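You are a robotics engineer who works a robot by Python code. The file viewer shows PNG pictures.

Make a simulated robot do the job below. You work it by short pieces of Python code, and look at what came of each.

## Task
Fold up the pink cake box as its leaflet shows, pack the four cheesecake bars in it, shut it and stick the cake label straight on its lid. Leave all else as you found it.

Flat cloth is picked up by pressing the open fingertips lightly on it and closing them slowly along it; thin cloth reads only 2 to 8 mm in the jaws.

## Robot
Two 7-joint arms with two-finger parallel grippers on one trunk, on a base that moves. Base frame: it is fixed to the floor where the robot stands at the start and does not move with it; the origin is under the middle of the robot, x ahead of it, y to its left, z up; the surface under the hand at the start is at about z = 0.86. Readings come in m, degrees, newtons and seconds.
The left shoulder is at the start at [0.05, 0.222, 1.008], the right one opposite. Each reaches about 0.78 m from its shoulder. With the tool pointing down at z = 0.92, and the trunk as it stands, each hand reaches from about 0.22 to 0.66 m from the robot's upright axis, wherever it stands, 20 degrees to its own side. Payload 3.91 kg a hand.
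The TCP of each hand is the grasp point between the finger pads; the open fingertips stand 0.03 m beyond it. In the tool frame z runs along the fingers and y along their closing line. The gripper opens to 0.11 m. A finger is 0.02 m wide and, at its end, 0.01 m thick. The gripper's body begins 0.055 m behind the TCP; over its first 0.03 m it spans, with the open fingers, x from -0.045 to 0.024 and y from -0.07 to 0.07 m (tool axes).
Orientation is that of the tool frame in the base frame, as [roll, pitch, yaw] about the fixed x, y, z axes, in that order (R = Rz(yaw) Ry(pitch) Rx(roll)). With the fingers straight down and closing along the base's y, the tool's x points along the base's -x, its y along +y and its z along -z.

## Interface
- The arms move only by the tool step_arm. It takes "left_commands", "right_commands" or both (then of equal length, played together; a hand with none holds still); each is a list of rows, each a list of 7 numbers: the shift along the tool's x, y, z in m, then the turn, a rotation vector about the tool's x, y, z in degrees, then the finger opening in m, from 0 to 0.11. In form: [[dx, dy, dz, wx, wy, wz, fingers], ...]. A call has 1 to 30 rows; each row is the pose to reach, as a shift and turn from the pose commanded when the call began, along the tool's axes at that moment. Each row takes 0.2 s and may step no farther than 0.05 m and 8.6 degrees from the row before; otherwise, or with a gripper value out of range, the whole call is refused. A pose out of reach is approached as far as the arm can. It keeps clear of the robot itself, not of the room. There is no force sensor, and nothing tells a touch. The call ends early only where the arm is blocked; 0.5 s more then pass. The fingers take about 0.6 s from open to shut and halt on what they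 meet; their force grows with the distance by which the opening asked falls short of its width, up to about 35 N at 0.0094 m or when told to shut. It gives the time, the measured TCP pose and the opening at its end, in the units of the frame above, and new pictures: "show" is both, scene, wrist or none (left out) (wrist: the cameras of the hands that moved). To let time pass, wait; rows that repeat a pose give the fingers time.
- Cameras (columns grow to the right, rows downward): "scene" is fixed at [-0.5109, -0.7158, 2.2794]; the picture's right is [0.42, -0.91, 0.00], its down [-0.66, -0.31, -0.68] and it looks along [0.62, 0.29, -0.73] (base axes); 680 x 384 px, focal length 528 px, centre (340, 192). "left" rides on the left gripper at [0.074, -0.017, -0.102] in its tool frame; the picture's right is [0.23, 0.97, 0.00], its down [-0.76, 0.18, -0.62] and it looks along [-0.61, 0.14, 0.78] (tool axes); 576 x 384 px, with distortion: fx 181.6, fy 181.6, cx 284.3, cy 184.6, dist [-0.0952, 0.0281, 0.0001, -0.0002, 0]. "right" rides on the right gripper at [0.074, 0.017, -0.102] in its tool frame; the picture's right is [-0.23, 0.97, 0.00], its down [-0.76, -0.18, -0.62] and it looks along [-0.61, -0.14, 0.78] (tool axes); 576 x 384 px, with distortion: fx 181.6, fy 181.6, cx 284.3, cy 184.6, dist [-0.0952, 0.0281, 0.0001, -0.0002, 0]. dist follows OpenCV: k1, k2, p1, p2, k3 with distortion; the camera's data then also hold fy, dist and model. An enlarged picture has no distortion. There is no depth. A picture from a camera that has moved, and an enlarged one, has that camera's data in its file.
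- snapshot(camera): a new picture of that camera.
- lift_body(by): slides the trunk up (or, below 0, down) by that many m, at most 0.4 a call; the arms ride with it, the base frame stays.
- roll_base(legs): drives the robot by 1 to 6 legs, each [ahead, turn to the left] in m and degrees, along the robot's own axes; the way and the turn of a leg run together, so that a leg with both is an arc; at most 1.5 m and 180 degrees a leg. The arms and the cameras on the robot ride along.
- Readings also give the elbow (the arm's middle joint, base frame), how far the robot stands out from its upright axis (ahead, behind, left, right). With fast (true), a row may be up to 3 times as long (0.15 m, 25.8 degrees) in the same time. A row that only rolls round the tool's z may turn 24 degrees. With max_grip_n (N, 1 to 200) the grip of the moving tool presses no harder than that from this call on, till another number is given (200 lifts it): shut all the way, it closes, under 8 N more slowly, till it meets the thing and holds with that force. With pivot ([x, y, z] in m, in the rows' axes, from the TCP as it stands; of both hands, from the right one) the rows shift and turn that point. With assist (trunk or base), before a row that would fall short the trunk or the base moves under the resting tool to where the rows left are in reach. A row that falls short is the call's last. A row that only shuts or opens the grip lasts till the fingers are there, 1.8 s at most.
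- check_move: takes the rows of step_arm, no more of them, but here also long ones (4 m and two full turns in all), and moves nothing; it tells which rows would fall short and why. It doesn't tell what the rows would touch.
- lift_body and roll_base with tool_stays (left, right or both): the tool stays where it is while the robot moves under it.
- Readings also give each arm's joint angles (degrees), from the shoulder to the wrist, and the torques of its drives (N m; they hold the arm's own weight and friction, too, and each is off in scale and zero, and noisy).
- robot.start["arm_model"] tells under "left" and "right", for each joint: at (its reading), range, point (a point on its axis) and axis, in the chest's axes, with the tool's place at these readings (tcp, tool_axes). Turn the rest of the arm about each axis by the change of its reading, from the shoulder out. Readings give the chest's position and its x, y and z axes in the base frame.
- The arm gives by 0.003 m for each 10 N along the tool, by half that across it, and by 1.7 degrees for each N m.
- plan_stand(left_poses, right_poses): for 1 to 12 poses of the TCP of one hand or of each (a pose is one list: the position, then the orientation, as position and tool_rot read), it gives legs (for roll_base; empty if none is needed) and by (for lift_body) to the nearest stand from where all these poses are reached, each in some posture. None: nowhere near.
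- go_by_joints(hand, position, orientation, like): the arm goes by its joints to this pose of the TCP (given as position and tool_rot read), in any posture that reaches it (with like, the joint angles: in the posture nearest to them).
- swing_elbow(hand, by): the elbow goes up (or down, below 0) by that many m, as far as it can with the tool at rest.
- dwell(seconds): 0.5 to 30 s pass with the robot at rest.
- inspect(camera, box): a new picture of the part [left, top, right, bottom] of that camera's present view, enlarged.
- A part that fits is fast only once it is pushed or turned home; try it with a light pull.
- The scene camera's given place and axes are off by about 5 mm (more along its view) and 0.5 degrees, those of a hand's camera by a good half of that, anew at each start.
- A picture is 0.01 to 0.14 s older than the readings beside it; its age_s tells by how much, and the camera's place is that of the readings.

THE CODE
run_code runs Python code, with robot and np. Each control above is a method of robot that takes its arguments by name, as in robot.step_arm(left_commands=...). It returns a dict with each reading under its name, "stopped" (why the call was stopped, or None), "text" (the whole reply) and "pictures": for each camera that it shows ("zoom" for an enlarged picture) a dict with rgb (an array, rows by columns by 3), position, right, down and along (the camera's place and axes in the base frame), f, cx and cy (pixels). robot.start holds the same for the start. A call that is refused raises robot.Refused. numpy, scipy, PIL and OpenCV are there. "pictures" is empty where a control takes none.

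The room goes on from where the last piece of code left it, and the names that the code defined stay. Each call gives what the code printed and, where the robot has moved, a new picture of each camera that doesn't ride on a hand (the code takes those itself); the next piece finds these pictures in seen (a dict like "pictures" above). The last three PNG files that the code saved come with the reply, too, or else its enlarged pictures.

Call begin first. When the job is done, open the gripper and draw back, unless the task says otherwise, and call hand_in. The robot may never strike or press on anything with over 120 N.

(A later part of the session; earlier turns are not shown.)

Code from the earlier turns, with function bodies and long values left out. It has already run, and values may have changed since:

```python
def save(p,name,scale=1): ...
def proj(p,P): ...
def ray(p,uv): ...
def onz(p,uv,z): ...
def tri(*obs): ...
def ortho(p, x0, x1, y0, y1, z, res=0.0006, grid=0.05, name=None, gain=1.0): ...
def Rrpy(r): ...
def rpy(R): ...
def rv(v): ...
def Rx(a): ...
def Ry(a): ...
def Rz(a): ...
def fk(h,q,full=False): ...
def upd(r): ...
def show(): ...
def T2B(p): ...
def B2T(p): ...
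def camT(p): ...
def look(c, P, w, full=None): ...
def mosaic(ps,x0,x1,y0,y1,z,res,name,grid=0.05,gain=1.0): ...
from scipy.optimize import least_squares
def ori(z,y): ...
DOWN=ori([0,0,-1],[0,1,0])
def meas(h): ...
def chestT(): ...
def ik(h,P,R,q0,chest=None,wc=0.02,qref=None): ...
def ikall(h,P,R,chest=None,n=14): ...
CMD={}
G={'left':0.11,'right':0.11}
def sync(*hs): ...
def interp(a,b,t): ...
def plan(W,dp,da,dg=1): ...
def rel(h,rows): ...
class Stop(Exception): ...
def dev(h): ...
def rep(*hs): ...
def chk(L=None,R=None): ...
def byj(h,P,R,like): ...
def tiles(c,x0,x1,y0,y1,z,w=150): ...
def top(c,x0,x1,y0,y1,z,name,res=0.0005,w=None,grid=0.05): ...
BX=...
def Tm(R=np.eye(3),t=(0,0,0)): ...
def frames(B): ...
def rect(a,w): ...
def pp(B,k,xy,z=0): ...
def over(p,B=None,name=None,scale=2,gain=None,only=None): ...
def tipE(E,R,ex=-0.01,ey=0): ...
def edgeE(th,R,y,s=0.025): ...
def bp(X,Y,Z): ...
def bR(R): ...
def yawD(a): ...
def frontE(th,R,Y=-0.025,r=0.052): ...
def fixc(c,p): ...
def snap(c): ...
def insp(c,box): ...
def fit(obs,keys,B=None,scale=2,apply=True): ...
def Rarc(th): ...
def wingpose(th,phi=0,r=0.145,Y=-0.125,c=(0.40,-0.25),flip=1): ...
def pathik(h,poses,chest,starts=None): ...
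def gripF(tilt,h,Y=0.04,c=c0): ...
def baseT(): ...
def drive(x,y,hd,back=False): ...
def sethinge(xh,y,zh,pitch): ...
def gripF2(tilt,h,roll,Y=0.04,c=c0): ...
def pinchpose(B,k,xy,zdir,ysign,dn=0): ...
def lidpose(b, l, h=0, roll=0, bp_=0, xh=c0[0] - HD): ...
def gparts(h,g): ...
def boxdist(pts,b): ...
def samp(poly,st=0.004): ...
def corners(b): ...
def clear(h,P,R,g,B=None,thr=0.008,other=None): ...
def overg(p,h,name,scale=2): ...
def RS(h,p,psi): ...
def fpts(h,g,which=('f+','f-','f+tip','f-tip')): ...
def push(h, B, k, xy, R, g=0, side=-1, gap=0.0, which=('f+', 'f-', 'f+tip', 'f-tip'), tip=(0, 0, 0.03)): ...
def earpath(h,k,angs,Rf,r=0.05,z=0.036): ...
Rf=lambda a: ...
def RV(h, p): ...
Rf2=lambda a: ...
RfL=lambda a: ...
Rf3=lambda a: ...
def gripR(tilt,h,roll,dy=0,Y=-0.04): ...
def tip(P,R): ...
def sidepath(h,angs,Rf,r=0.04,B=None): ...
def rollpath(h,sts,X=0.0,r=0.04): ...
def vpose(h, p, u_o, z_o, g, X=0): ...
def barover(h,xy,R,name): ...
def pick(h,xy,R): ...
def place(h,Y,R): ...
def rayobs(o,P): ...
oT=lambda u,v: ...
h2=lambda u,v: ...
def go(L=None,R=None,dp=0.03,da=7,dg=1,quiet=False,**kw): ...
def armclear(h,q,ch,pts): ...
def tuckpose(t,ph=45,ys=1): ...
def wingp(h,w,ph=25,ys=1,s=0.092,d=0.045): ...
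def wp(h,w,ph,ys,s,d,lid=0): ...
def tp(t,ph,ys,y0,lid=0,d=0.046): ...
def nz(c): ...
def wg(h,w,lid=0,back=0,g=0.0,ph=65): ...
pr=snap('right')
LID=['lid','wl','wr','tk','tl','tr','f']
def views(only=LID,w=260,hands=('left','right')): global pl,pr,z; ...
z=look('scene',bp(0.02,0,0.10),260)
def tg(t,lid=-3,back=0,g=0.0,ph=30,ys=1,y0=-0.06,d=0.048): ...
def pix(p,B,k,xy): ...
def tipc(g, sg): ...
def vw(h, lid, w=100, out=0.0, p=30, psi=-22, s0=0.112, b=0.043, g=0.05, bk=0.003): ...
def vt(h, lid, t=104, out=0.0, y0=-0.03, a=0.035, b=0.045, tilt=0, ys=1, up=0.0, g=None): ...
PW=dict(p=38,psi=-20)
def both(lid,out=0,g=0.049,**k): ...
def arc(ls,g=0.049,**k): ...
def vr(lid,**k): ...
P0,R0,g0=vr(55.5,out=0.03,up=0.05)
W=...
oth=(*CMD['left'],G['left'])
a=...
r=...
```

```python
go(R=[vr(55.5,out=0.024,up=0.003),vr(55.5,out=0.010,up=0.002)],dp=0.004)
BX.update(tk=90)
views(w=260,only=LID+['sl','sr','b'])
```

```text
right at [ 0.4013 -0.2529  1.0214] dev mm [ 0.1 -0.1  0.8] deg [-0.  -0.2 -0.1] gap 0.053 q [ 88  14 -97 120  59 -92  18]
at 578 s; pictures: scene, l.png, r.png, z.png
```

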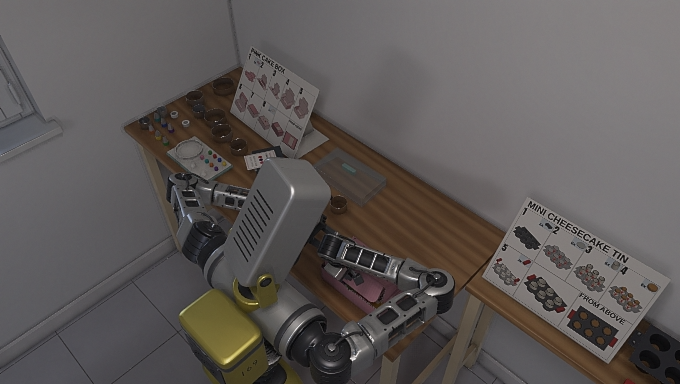

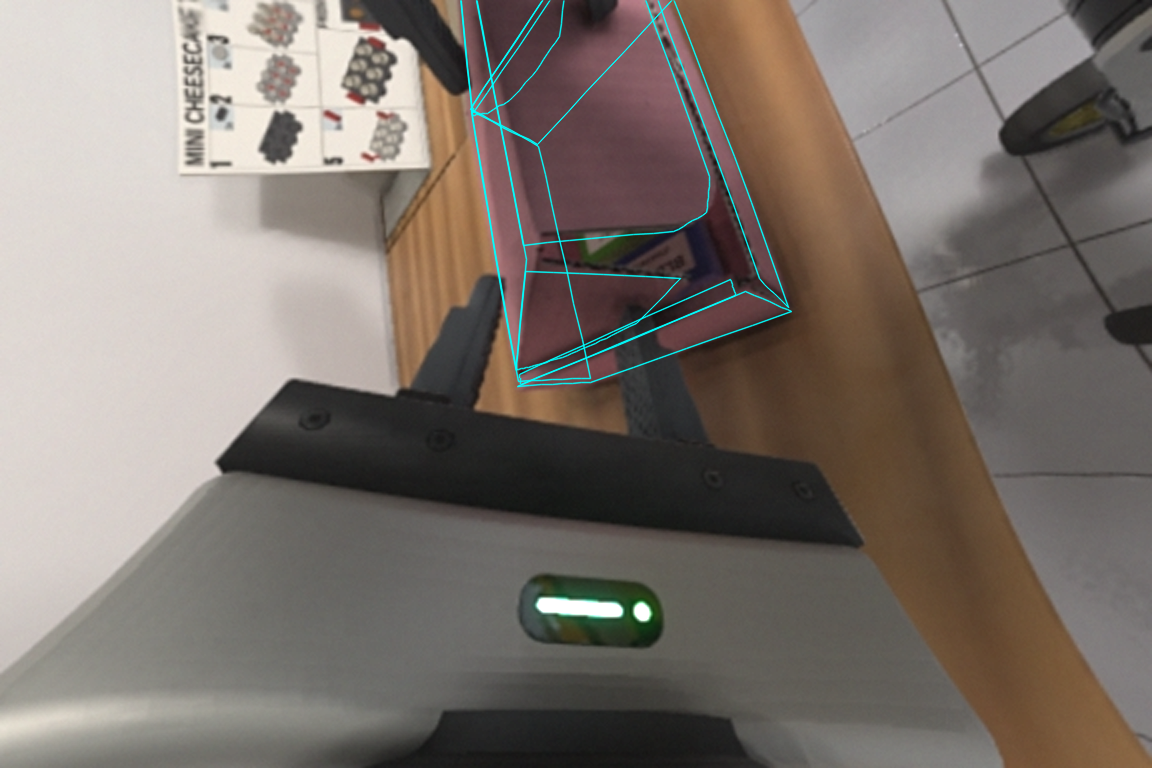

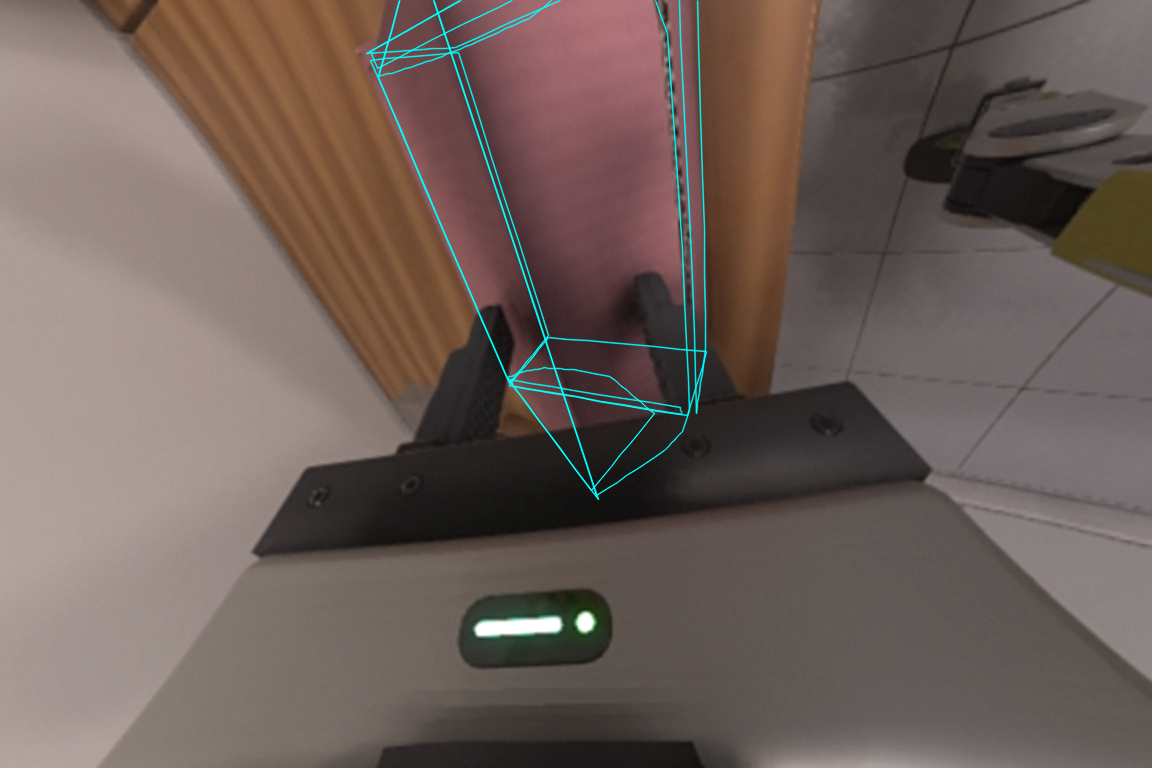

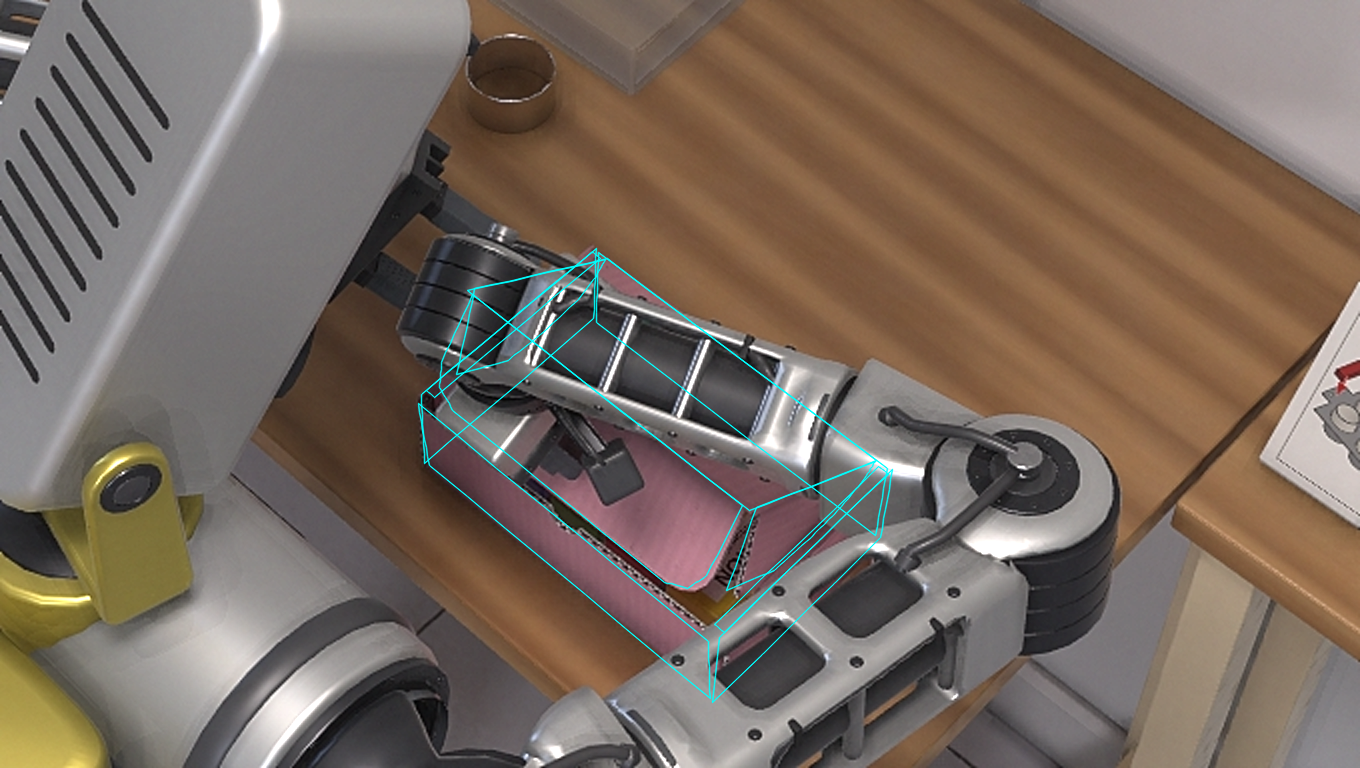

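```python
P,R=CMD['left']
go(L=[(P+[0,0.03,0.002],R,0.052),(P+[0,0.075,0.01],R,0.052)],dp=0.01)
BX.update(x=0.4655,yaw=1.2,lid=58,tk=90)
views(w=260,only=LID+['sl','sr','b'])
```

```text
left at [ 0.4346 -0.0494  1.0019] dev mm [ 1.2  0.5 -1.4] deg [ 0.  -0.1 -0. ] gap 0.0526 q [ 43  80 -65 119 117 -29  54]
at 580 s; pictures: scene, l.png, r.png, z.png
```

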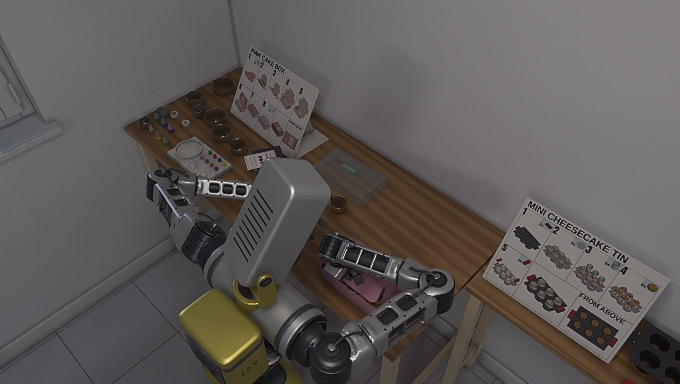

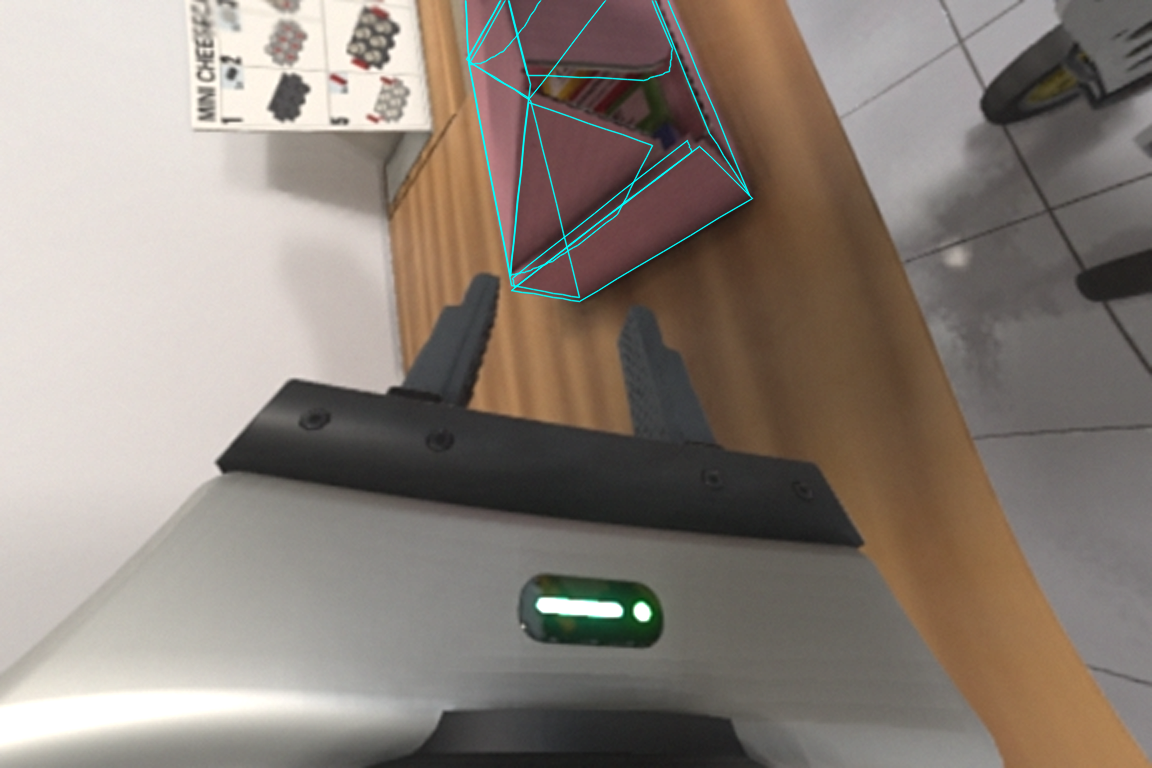

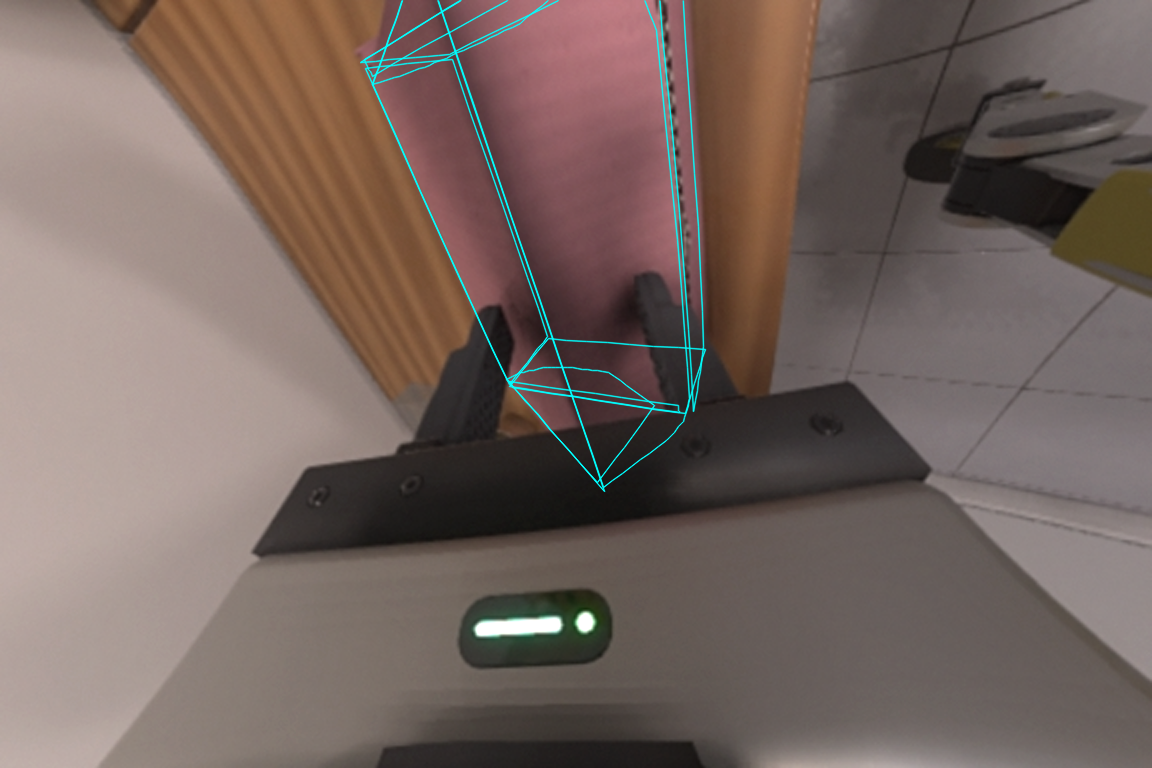

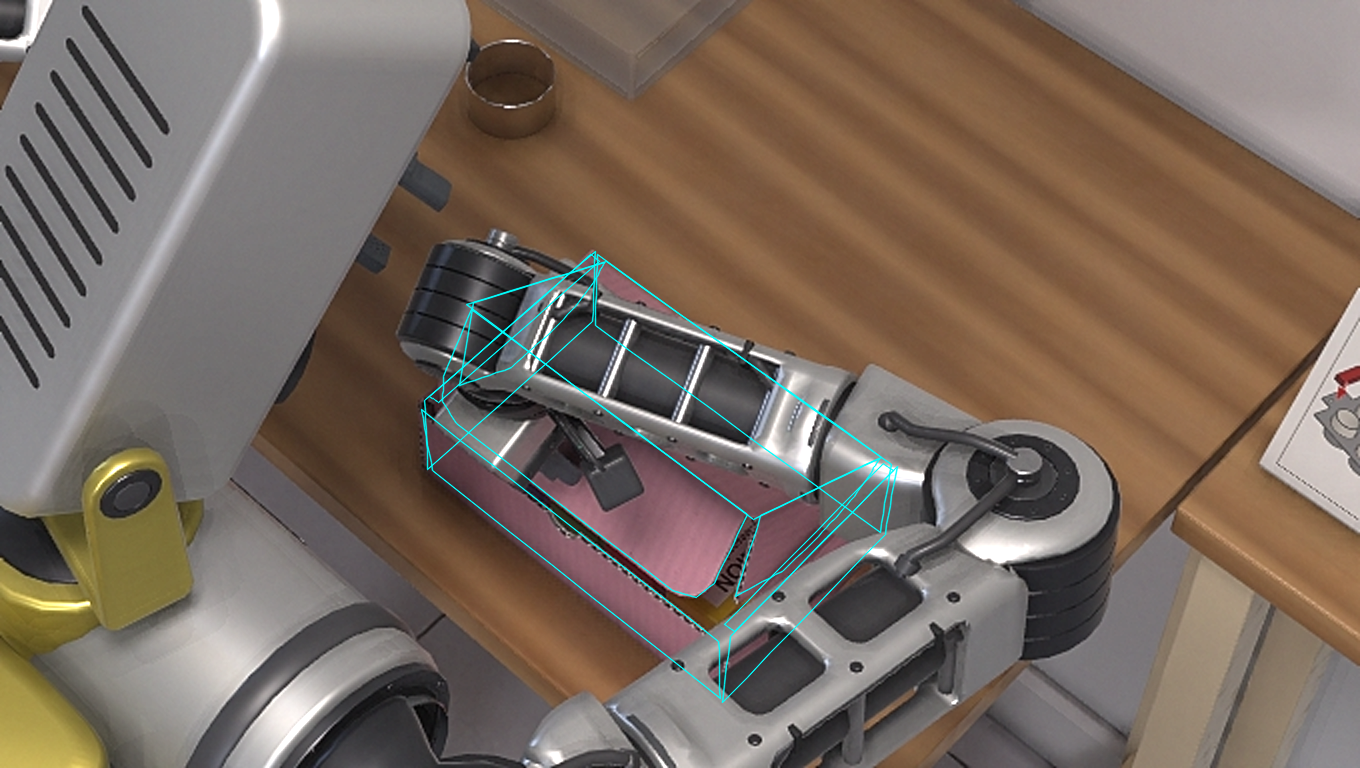

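```python
BX.update(x=0.4650,yaw=0.8,lid=58,tk=88)
RD=bR(DOWN)
W=[([0.45,-0.02,1.09],None,0.052),([0.50,-0.03,1.10],RD,0.10),([0.58,-0.10,1.06],RD,0.10),(bp(0.115,-0.02,0.15),RD,0.10),(bp(0.103,-0.02,0.072),RD,0.10)]
oth=(*CMD['right'],G['right'])
a=(*CMD['left'],G['left'])
for w in W+[(bp(0.088,-0.02,0.072),RD,0.10)]:
    w=(np.array(w[0]),a[1] if w[1] is None else w[1],w[2])
    print([clear('left',*interp(a,w,u),thr=0.012,other=oth) for u in (0.33,0.66,1)]);a=w
print(clear('right',*vr(58),dict(BX,tk=104),thr=0.012,other=a),clear('right',*vr(70),dict(BX,lid=70,tk=104),thr=0.012,other=a))
r=chk(L=W[:2])
if 'every row' in r['text']:
    go(L=W[:2])
    r=chk(L=W[2:])
    if 'every row' in r['text']: go(L=W[2:])
views(w=260,only=LID+['sl','sr','b'])
```

```text
[{}, {}, {}]
[{}, {}, {}]
[{}, {}, {}]
[{}, {}, {}]
[{}, {}, {}]
[{'f+tip:b': 11, 'f+:b': 10, 'f-tip:b': 11, 'f-:b': 10, 'f+:lid': 10, 'f-:lid': 10}, {'f+tip:b': 6, 'f+:b': 5, 'f-tip:b': 6, 'f-:b': 5, 'f+tip:lid': 8, 'f+:lid': 5, 'f-tip:lid': 8, 'f-:lid': 5}, {'f+tip:b': 1, 'f+:b': 0, 'f-tip:b': 1, 'f-:b': 0, 'f+tip:lid': 4, 'f+:lid': 0, 'f-tip:lid': 4, 'f-:lid': 0, 'cam:OTHER f-': 19}]
{'f-tip:lid': 0, 'f+tip:tk': 0, 'f-:OTHER cam': 14} {'f+tip:f': 2, 'f-tip:lid': 0, 'f+tip:tk': 0}
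every row is in reach
left at [ 0.4991 -0.0302  1.0994] dev mm [-0.9 -0.2 -0.6] deg [-0.1 -0.1 -0.3] gap 0.0997 q [  84   47  -71   97   88 -105   50]
every row is in reach
left at [ 0.5687 -0.271   0.9311] dev mm [ 0.4  0.6 -0.9] deg [-0.2 -0.  -0. ] gap 0.0997 q [ 73  -1 -82  50  72 -85  51]
at 586 s; pictures: scene, l.png, r.png, z.png
```

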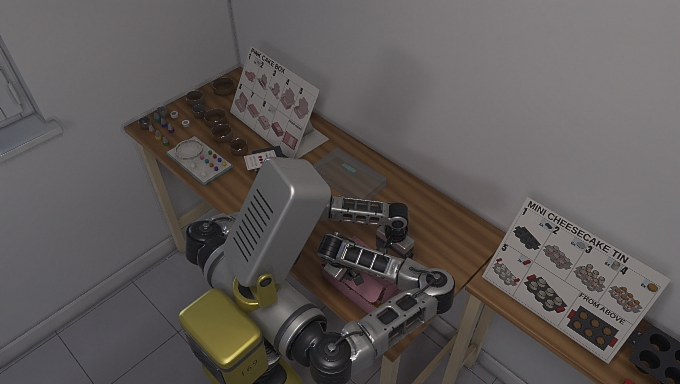

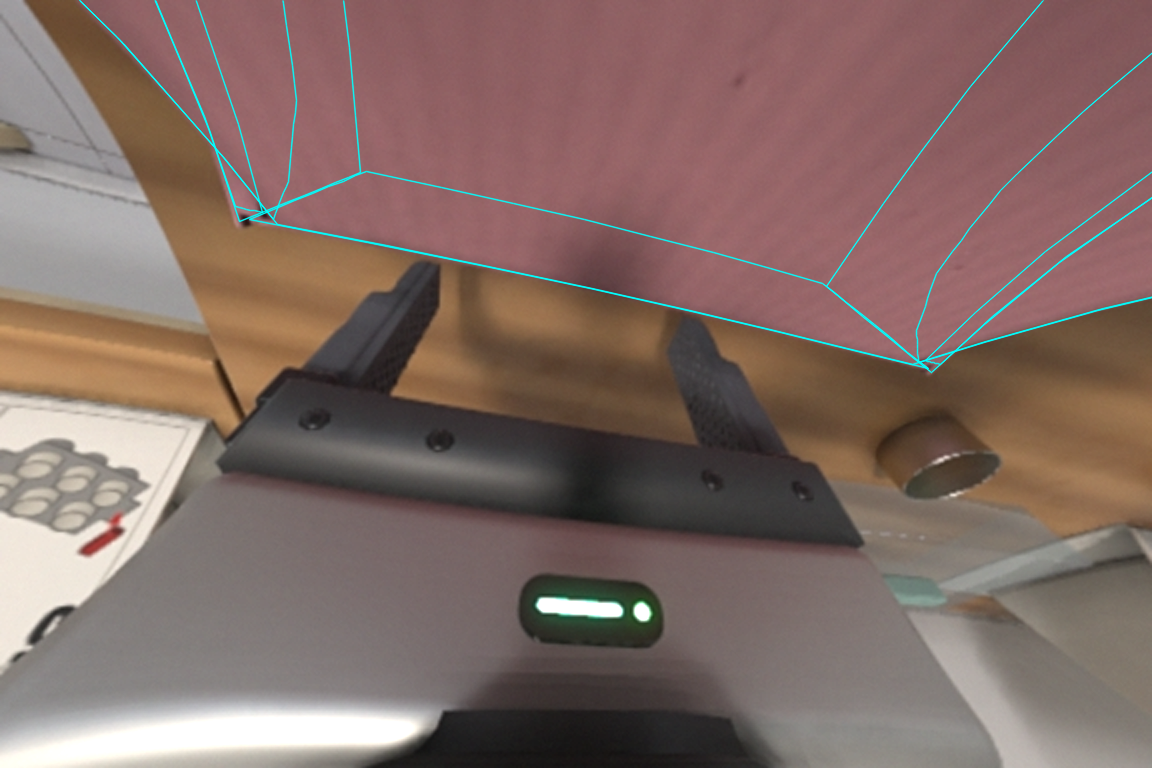

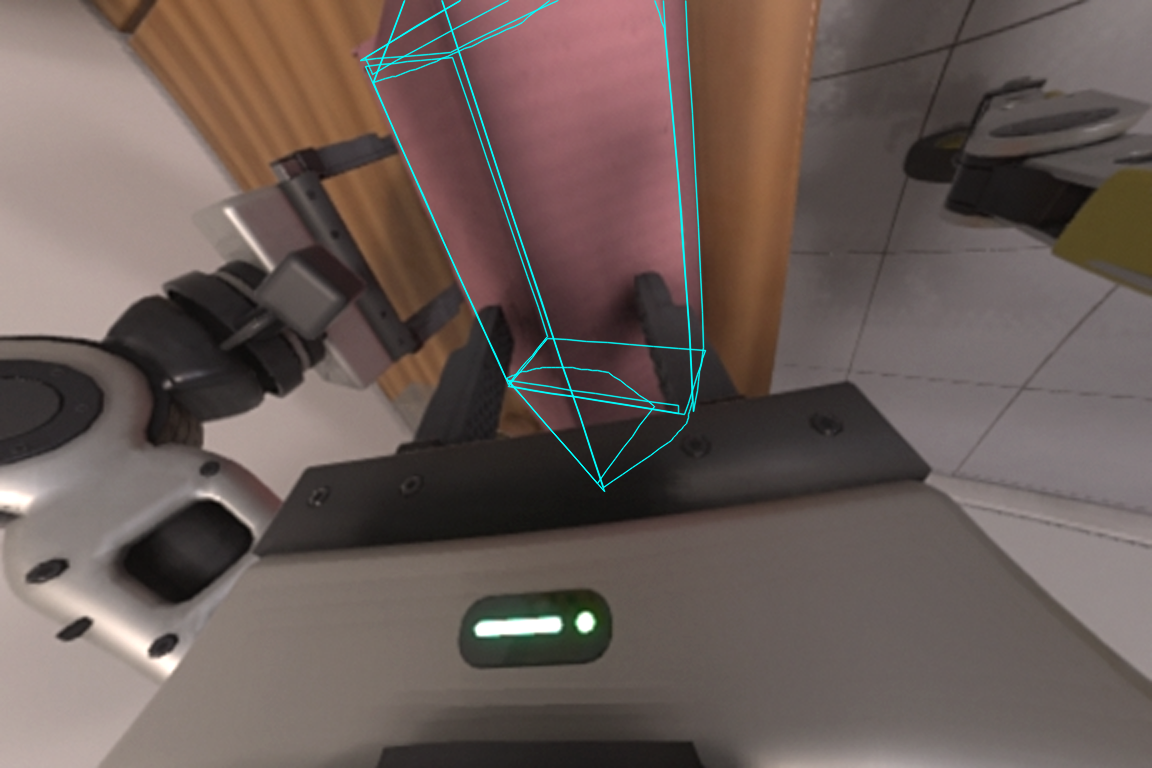

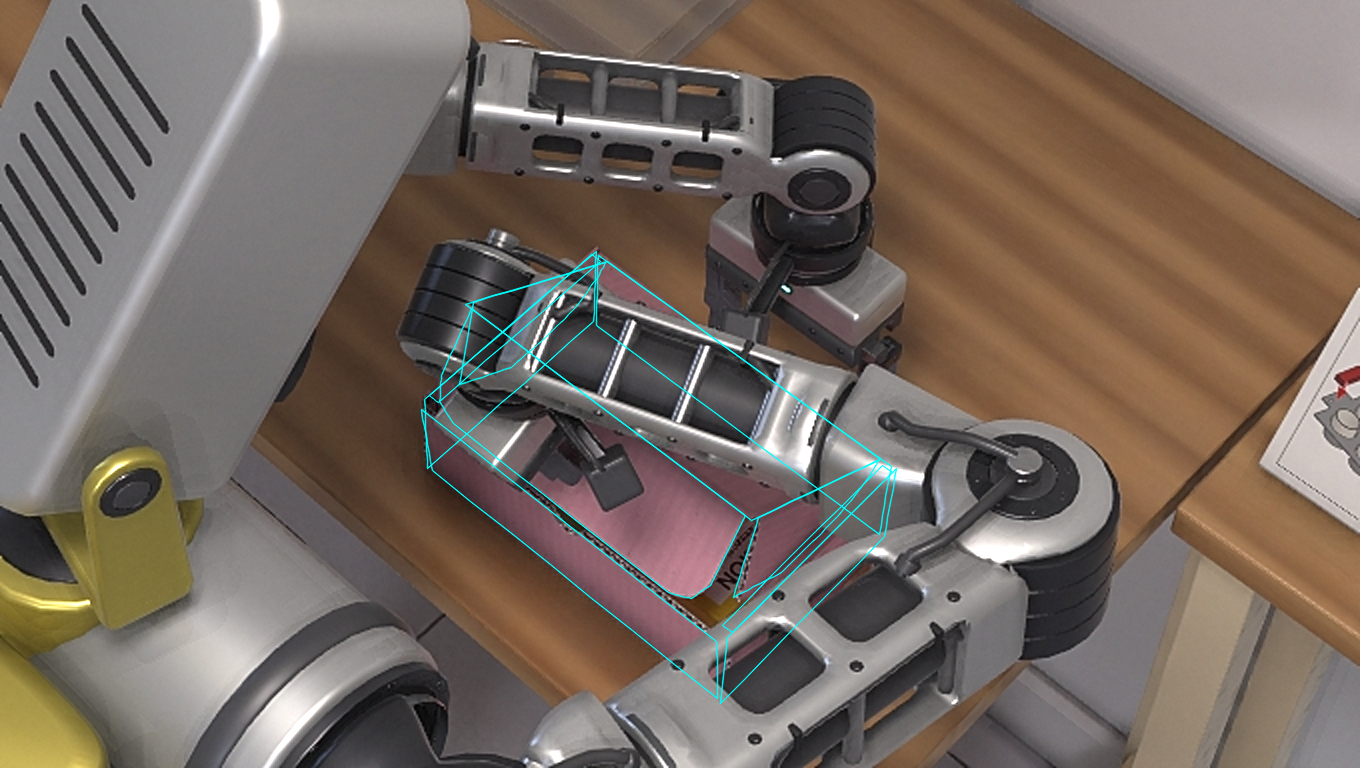

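```python
go(L=[(bp(0.087,-0.02,0.072),RD,0.10)],dp=0.005)
go(R=[vr(58,out=0.006),vr(59,out=0.0)],dp=0.003)
BX.update(lid=59,tk=104)
views(w=200,only=['lid','tk','f','tr','wr'],hands=('right',))
```

```text
left at [ 0.5534 -0.2723  0.931 ] dev mm [ 1.1 -0.5 -1. ] deg [-0.2 -0.   0. ] gap 0.0997 q [ 72   2 -82  57  72 -86  55]
right at [ 0.4067 -0.2525  1.0056] dev mm [-0.4  1.4  0.2] deg [ 0.3  0.3 -0. ] gap 0.0528 q [  87   14 -100  120   53  -91   19]
at 589 s; pictures: scene, r.png, z.png
```

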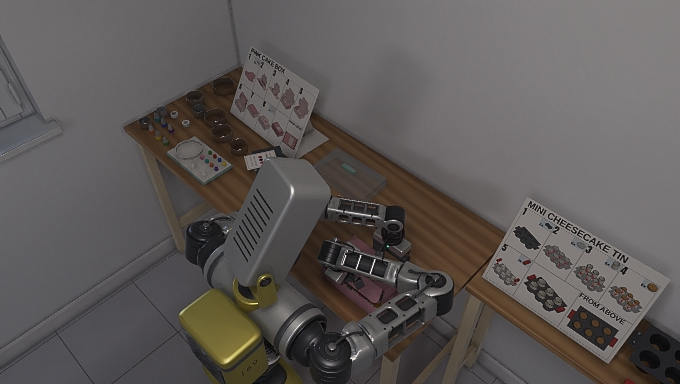

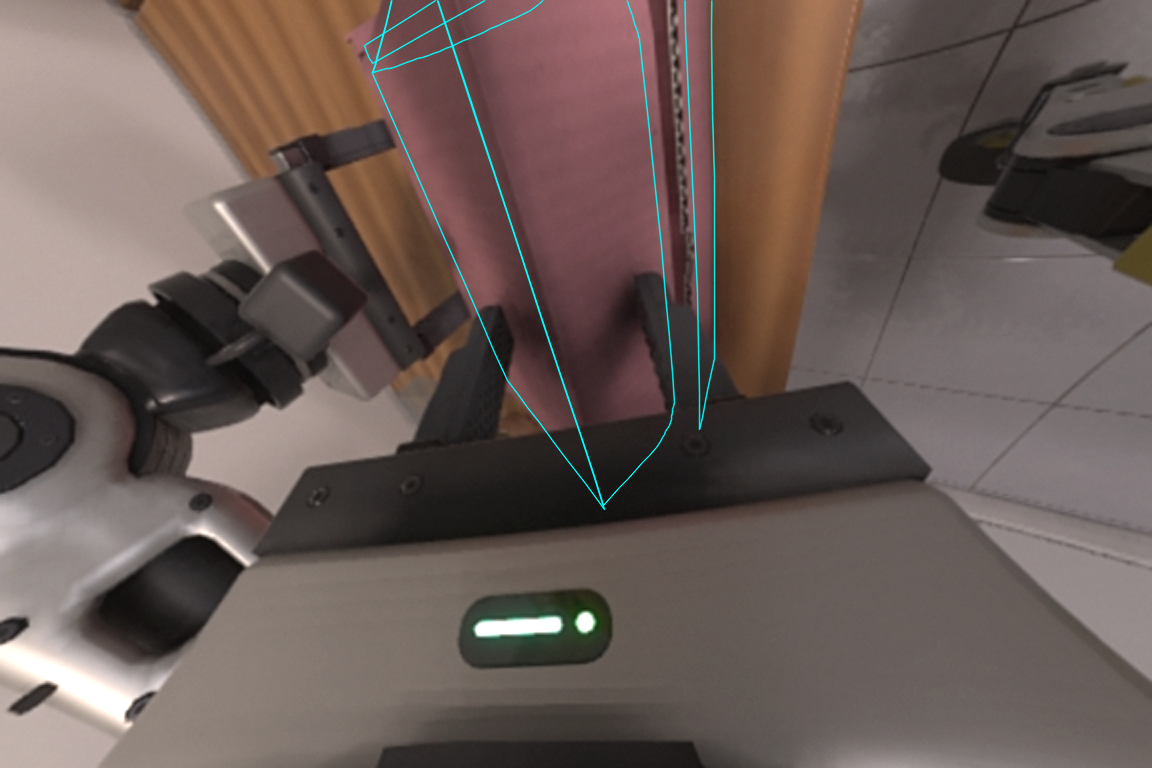

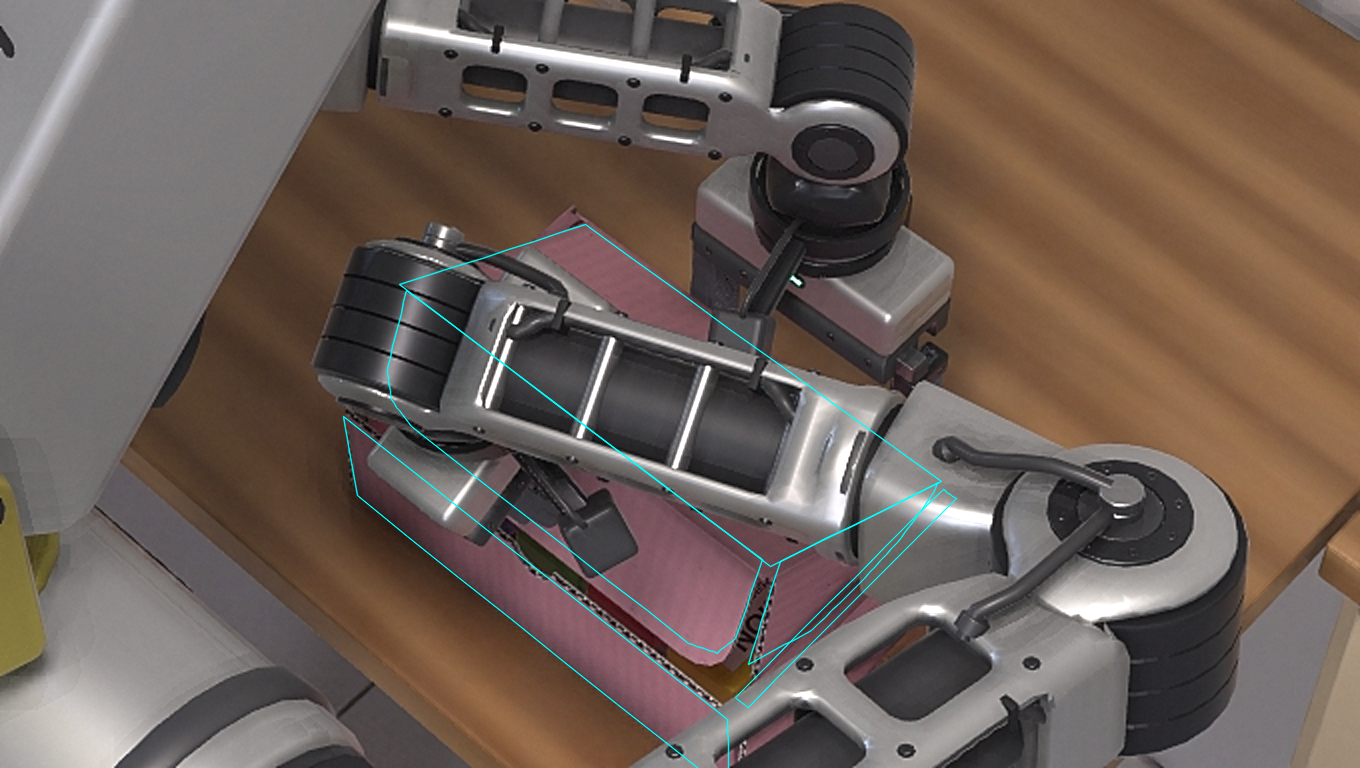

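```python
def lfit(obs,keys,B=None,apply=True,scale=2):
    # obs: (picture, panel, xy0, xy1, pixel) - the pixel lies on that edge
    B=dict(B or BX);sc=np.array([0.01 if k in'xyz' else 5 for k in keys]);x0=np.array([B[k] for k in keys],float)
    def res(x):
        B.update(zip(keys,x0+x*sc));F=frames(B);o=[]
        for p,k,a,b,uv in obs:
            P=np.linspace((F[k]@[*a,0,1])[:3],(F[k]@[*b,0,1])[:3],60);q=(proj(p,P)+.5)*scale-.5
            i=min(np.argmin(np.linalg.norm(q-uv,axis=1)),58);t=q[i+1]-q[i];t/=np.linalg.norm(t);d=np.array(uv)-q[i];o.append(t[0]*d[1]-t[1]*d[0])
        return np.r_[o,0.3*x]
    s=least_squares(res,np.zeros(len(keys)),diff_step=None);r=res(s.x)
    print({k:round(float(B[k]),4) for k in keys},'resid',r[:len(obs)].round(0))
    if apply: BX.update(B)
    return B
FT=('f',(0.072,-0.114),(0.072,0.114));TT=('tk',(0.067,-0.1),(0.067,0.1));CR=('tk',(0,-0.1),(0,0.1));HG=('lid',(0,-0.1065),(0,0.1065))
pl=snap('left')
obs=[(z,*FT,(578,592)),(z,*FT,(718,703)),(z,*TT,(620,604)),(z,*TT,(690,660)),(pr,*CR,(463,45)),(pr,*CR,(560,310)),(pr,*TT,(650,40)),(pr,*TT,(667,260)),(pr,*FT,(673,20)),(pr,*FT,(688,290)),(pr,*HG,(372,80)),(pr,*HG,(440,230))]
lfit(obs,['x','yaw','lid','tk'])
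F=frames(BX);Fb=np.linalg.inv(F['base'])
print('tip',(Fb@F['tk']@[0.067,0,0,1]).round(4),'wall',(Fb@F['f']@[0.072,0,0,1]).round(4))
over(z,name='z.png',only=['lid','tk','f','tr','wr']);over(pr,name='r.png',only=['lid','tk','f','tr','wr']);over(pl,name='l.png',only=['lid','tr','tl'])
```

```text
{'x': 0.4679, 'yaw': 1.339, 'lid': 61.7108, 'tk': 99.5934} resid [-1.  1. -2. -4.  6. -8.  0.  5.  0. -3. -1. -2.]
tip [-0.0759 -0.      0.0777  1.    ] wall [-0.0819 -0.      0.0717  1.    ]
at 589 s; pictures: z.png, r.png, l.png
```

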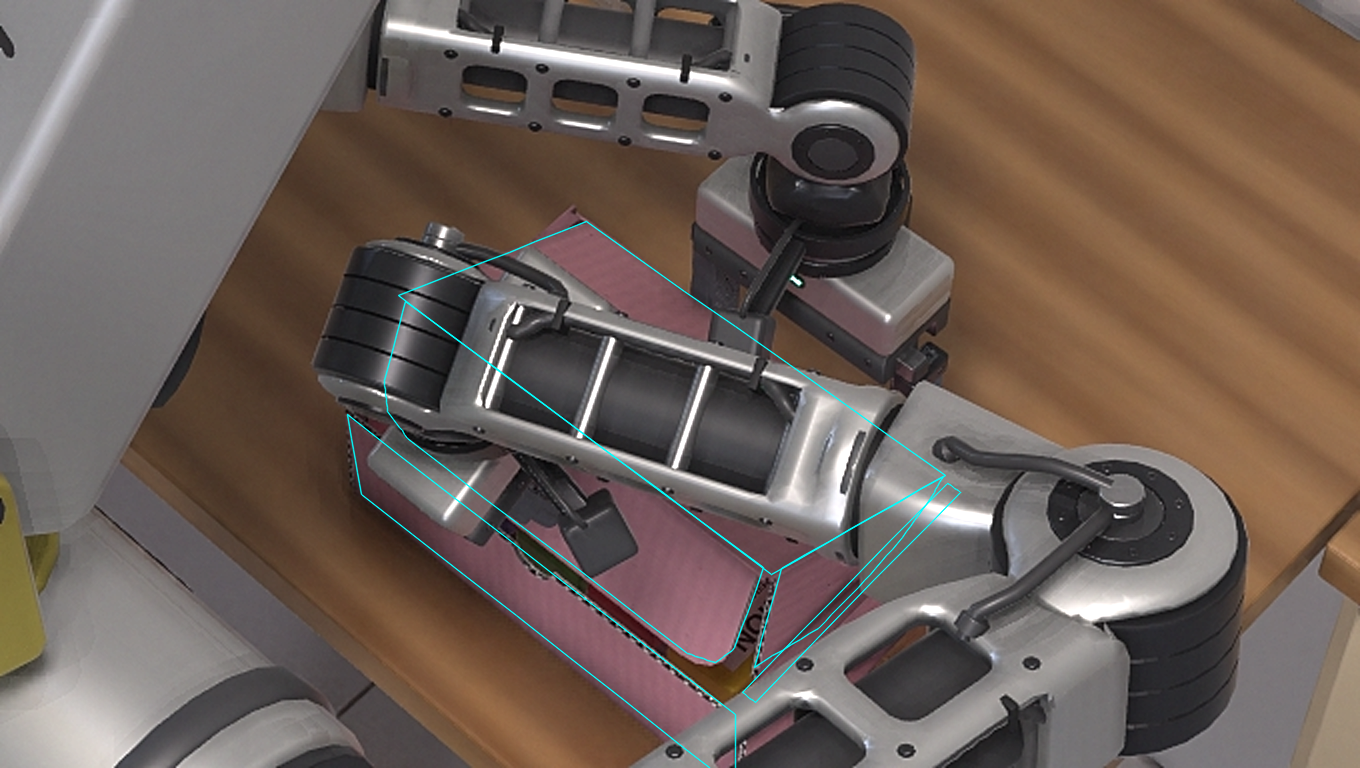

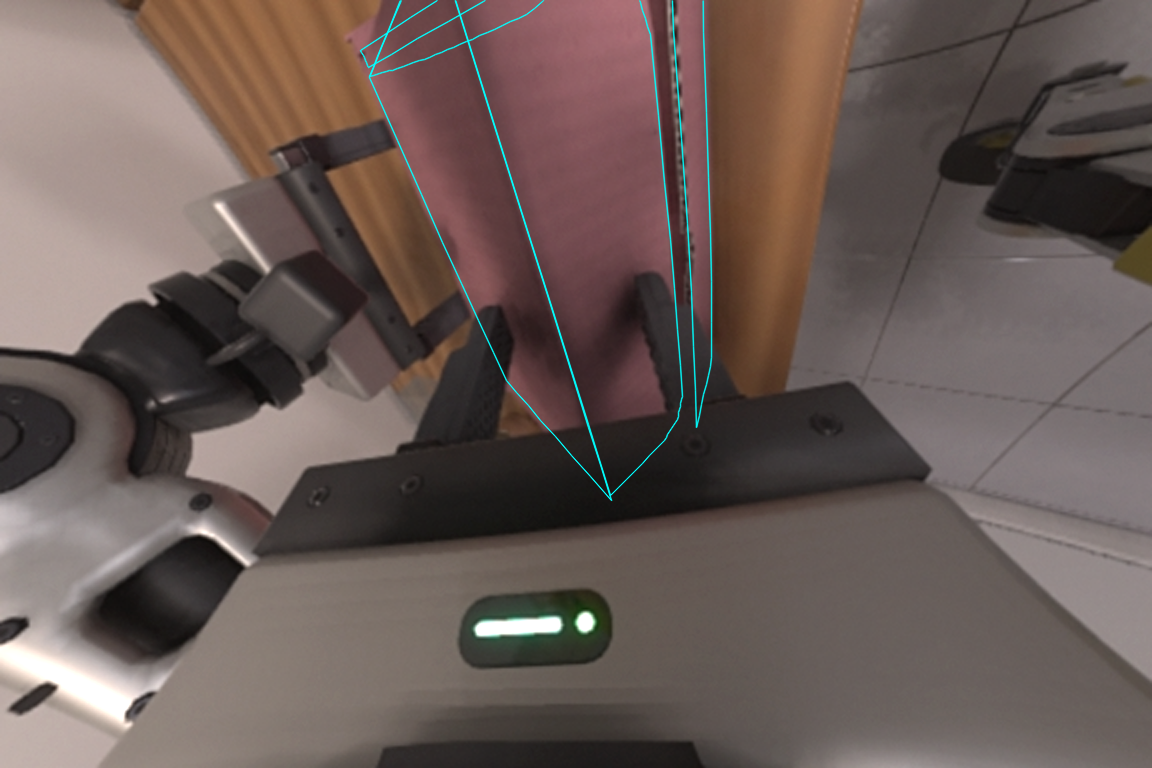

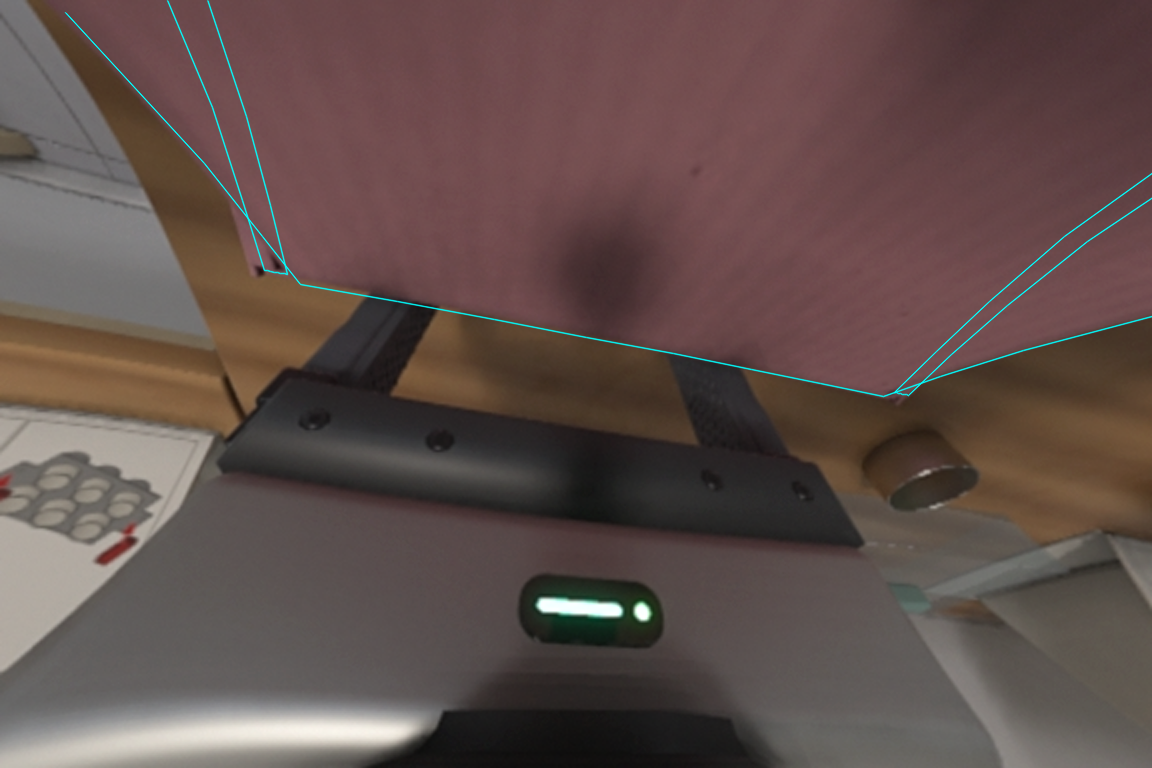

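```python
BX.update(x=0.4675,yaw=0.9)
go(R=[vr(60.5,out=-0.0005)],dp=0.002)
go(R=[vr(l,out=-0.0005) for l in (62,63.5,65,66.5,68)])
BX.update(lid=69,tk=104)
views(w=200,only=['lid','tk','f','tr','wr'],hands=('right',))
save(z,'z0.png',2)
```

```text
right at [ 0.4066 -0.2538  1.0015] dev mm [-1.6  0.2 -0.1] deg [-0.1  0.3  0. ] gap 0.0528 q [  86   13 -102  120   51  -91   20]
right at [ 0.4012 -0.2526  0.9837] dev mm [0.7 1.4 0.1] deg [ 0.  -0.2 -0.2] gap 0.0527 q [  86   10 -108  123   41  -94   27]
at 592 s; pictures: scene, r.png, z.png, z0.png
```

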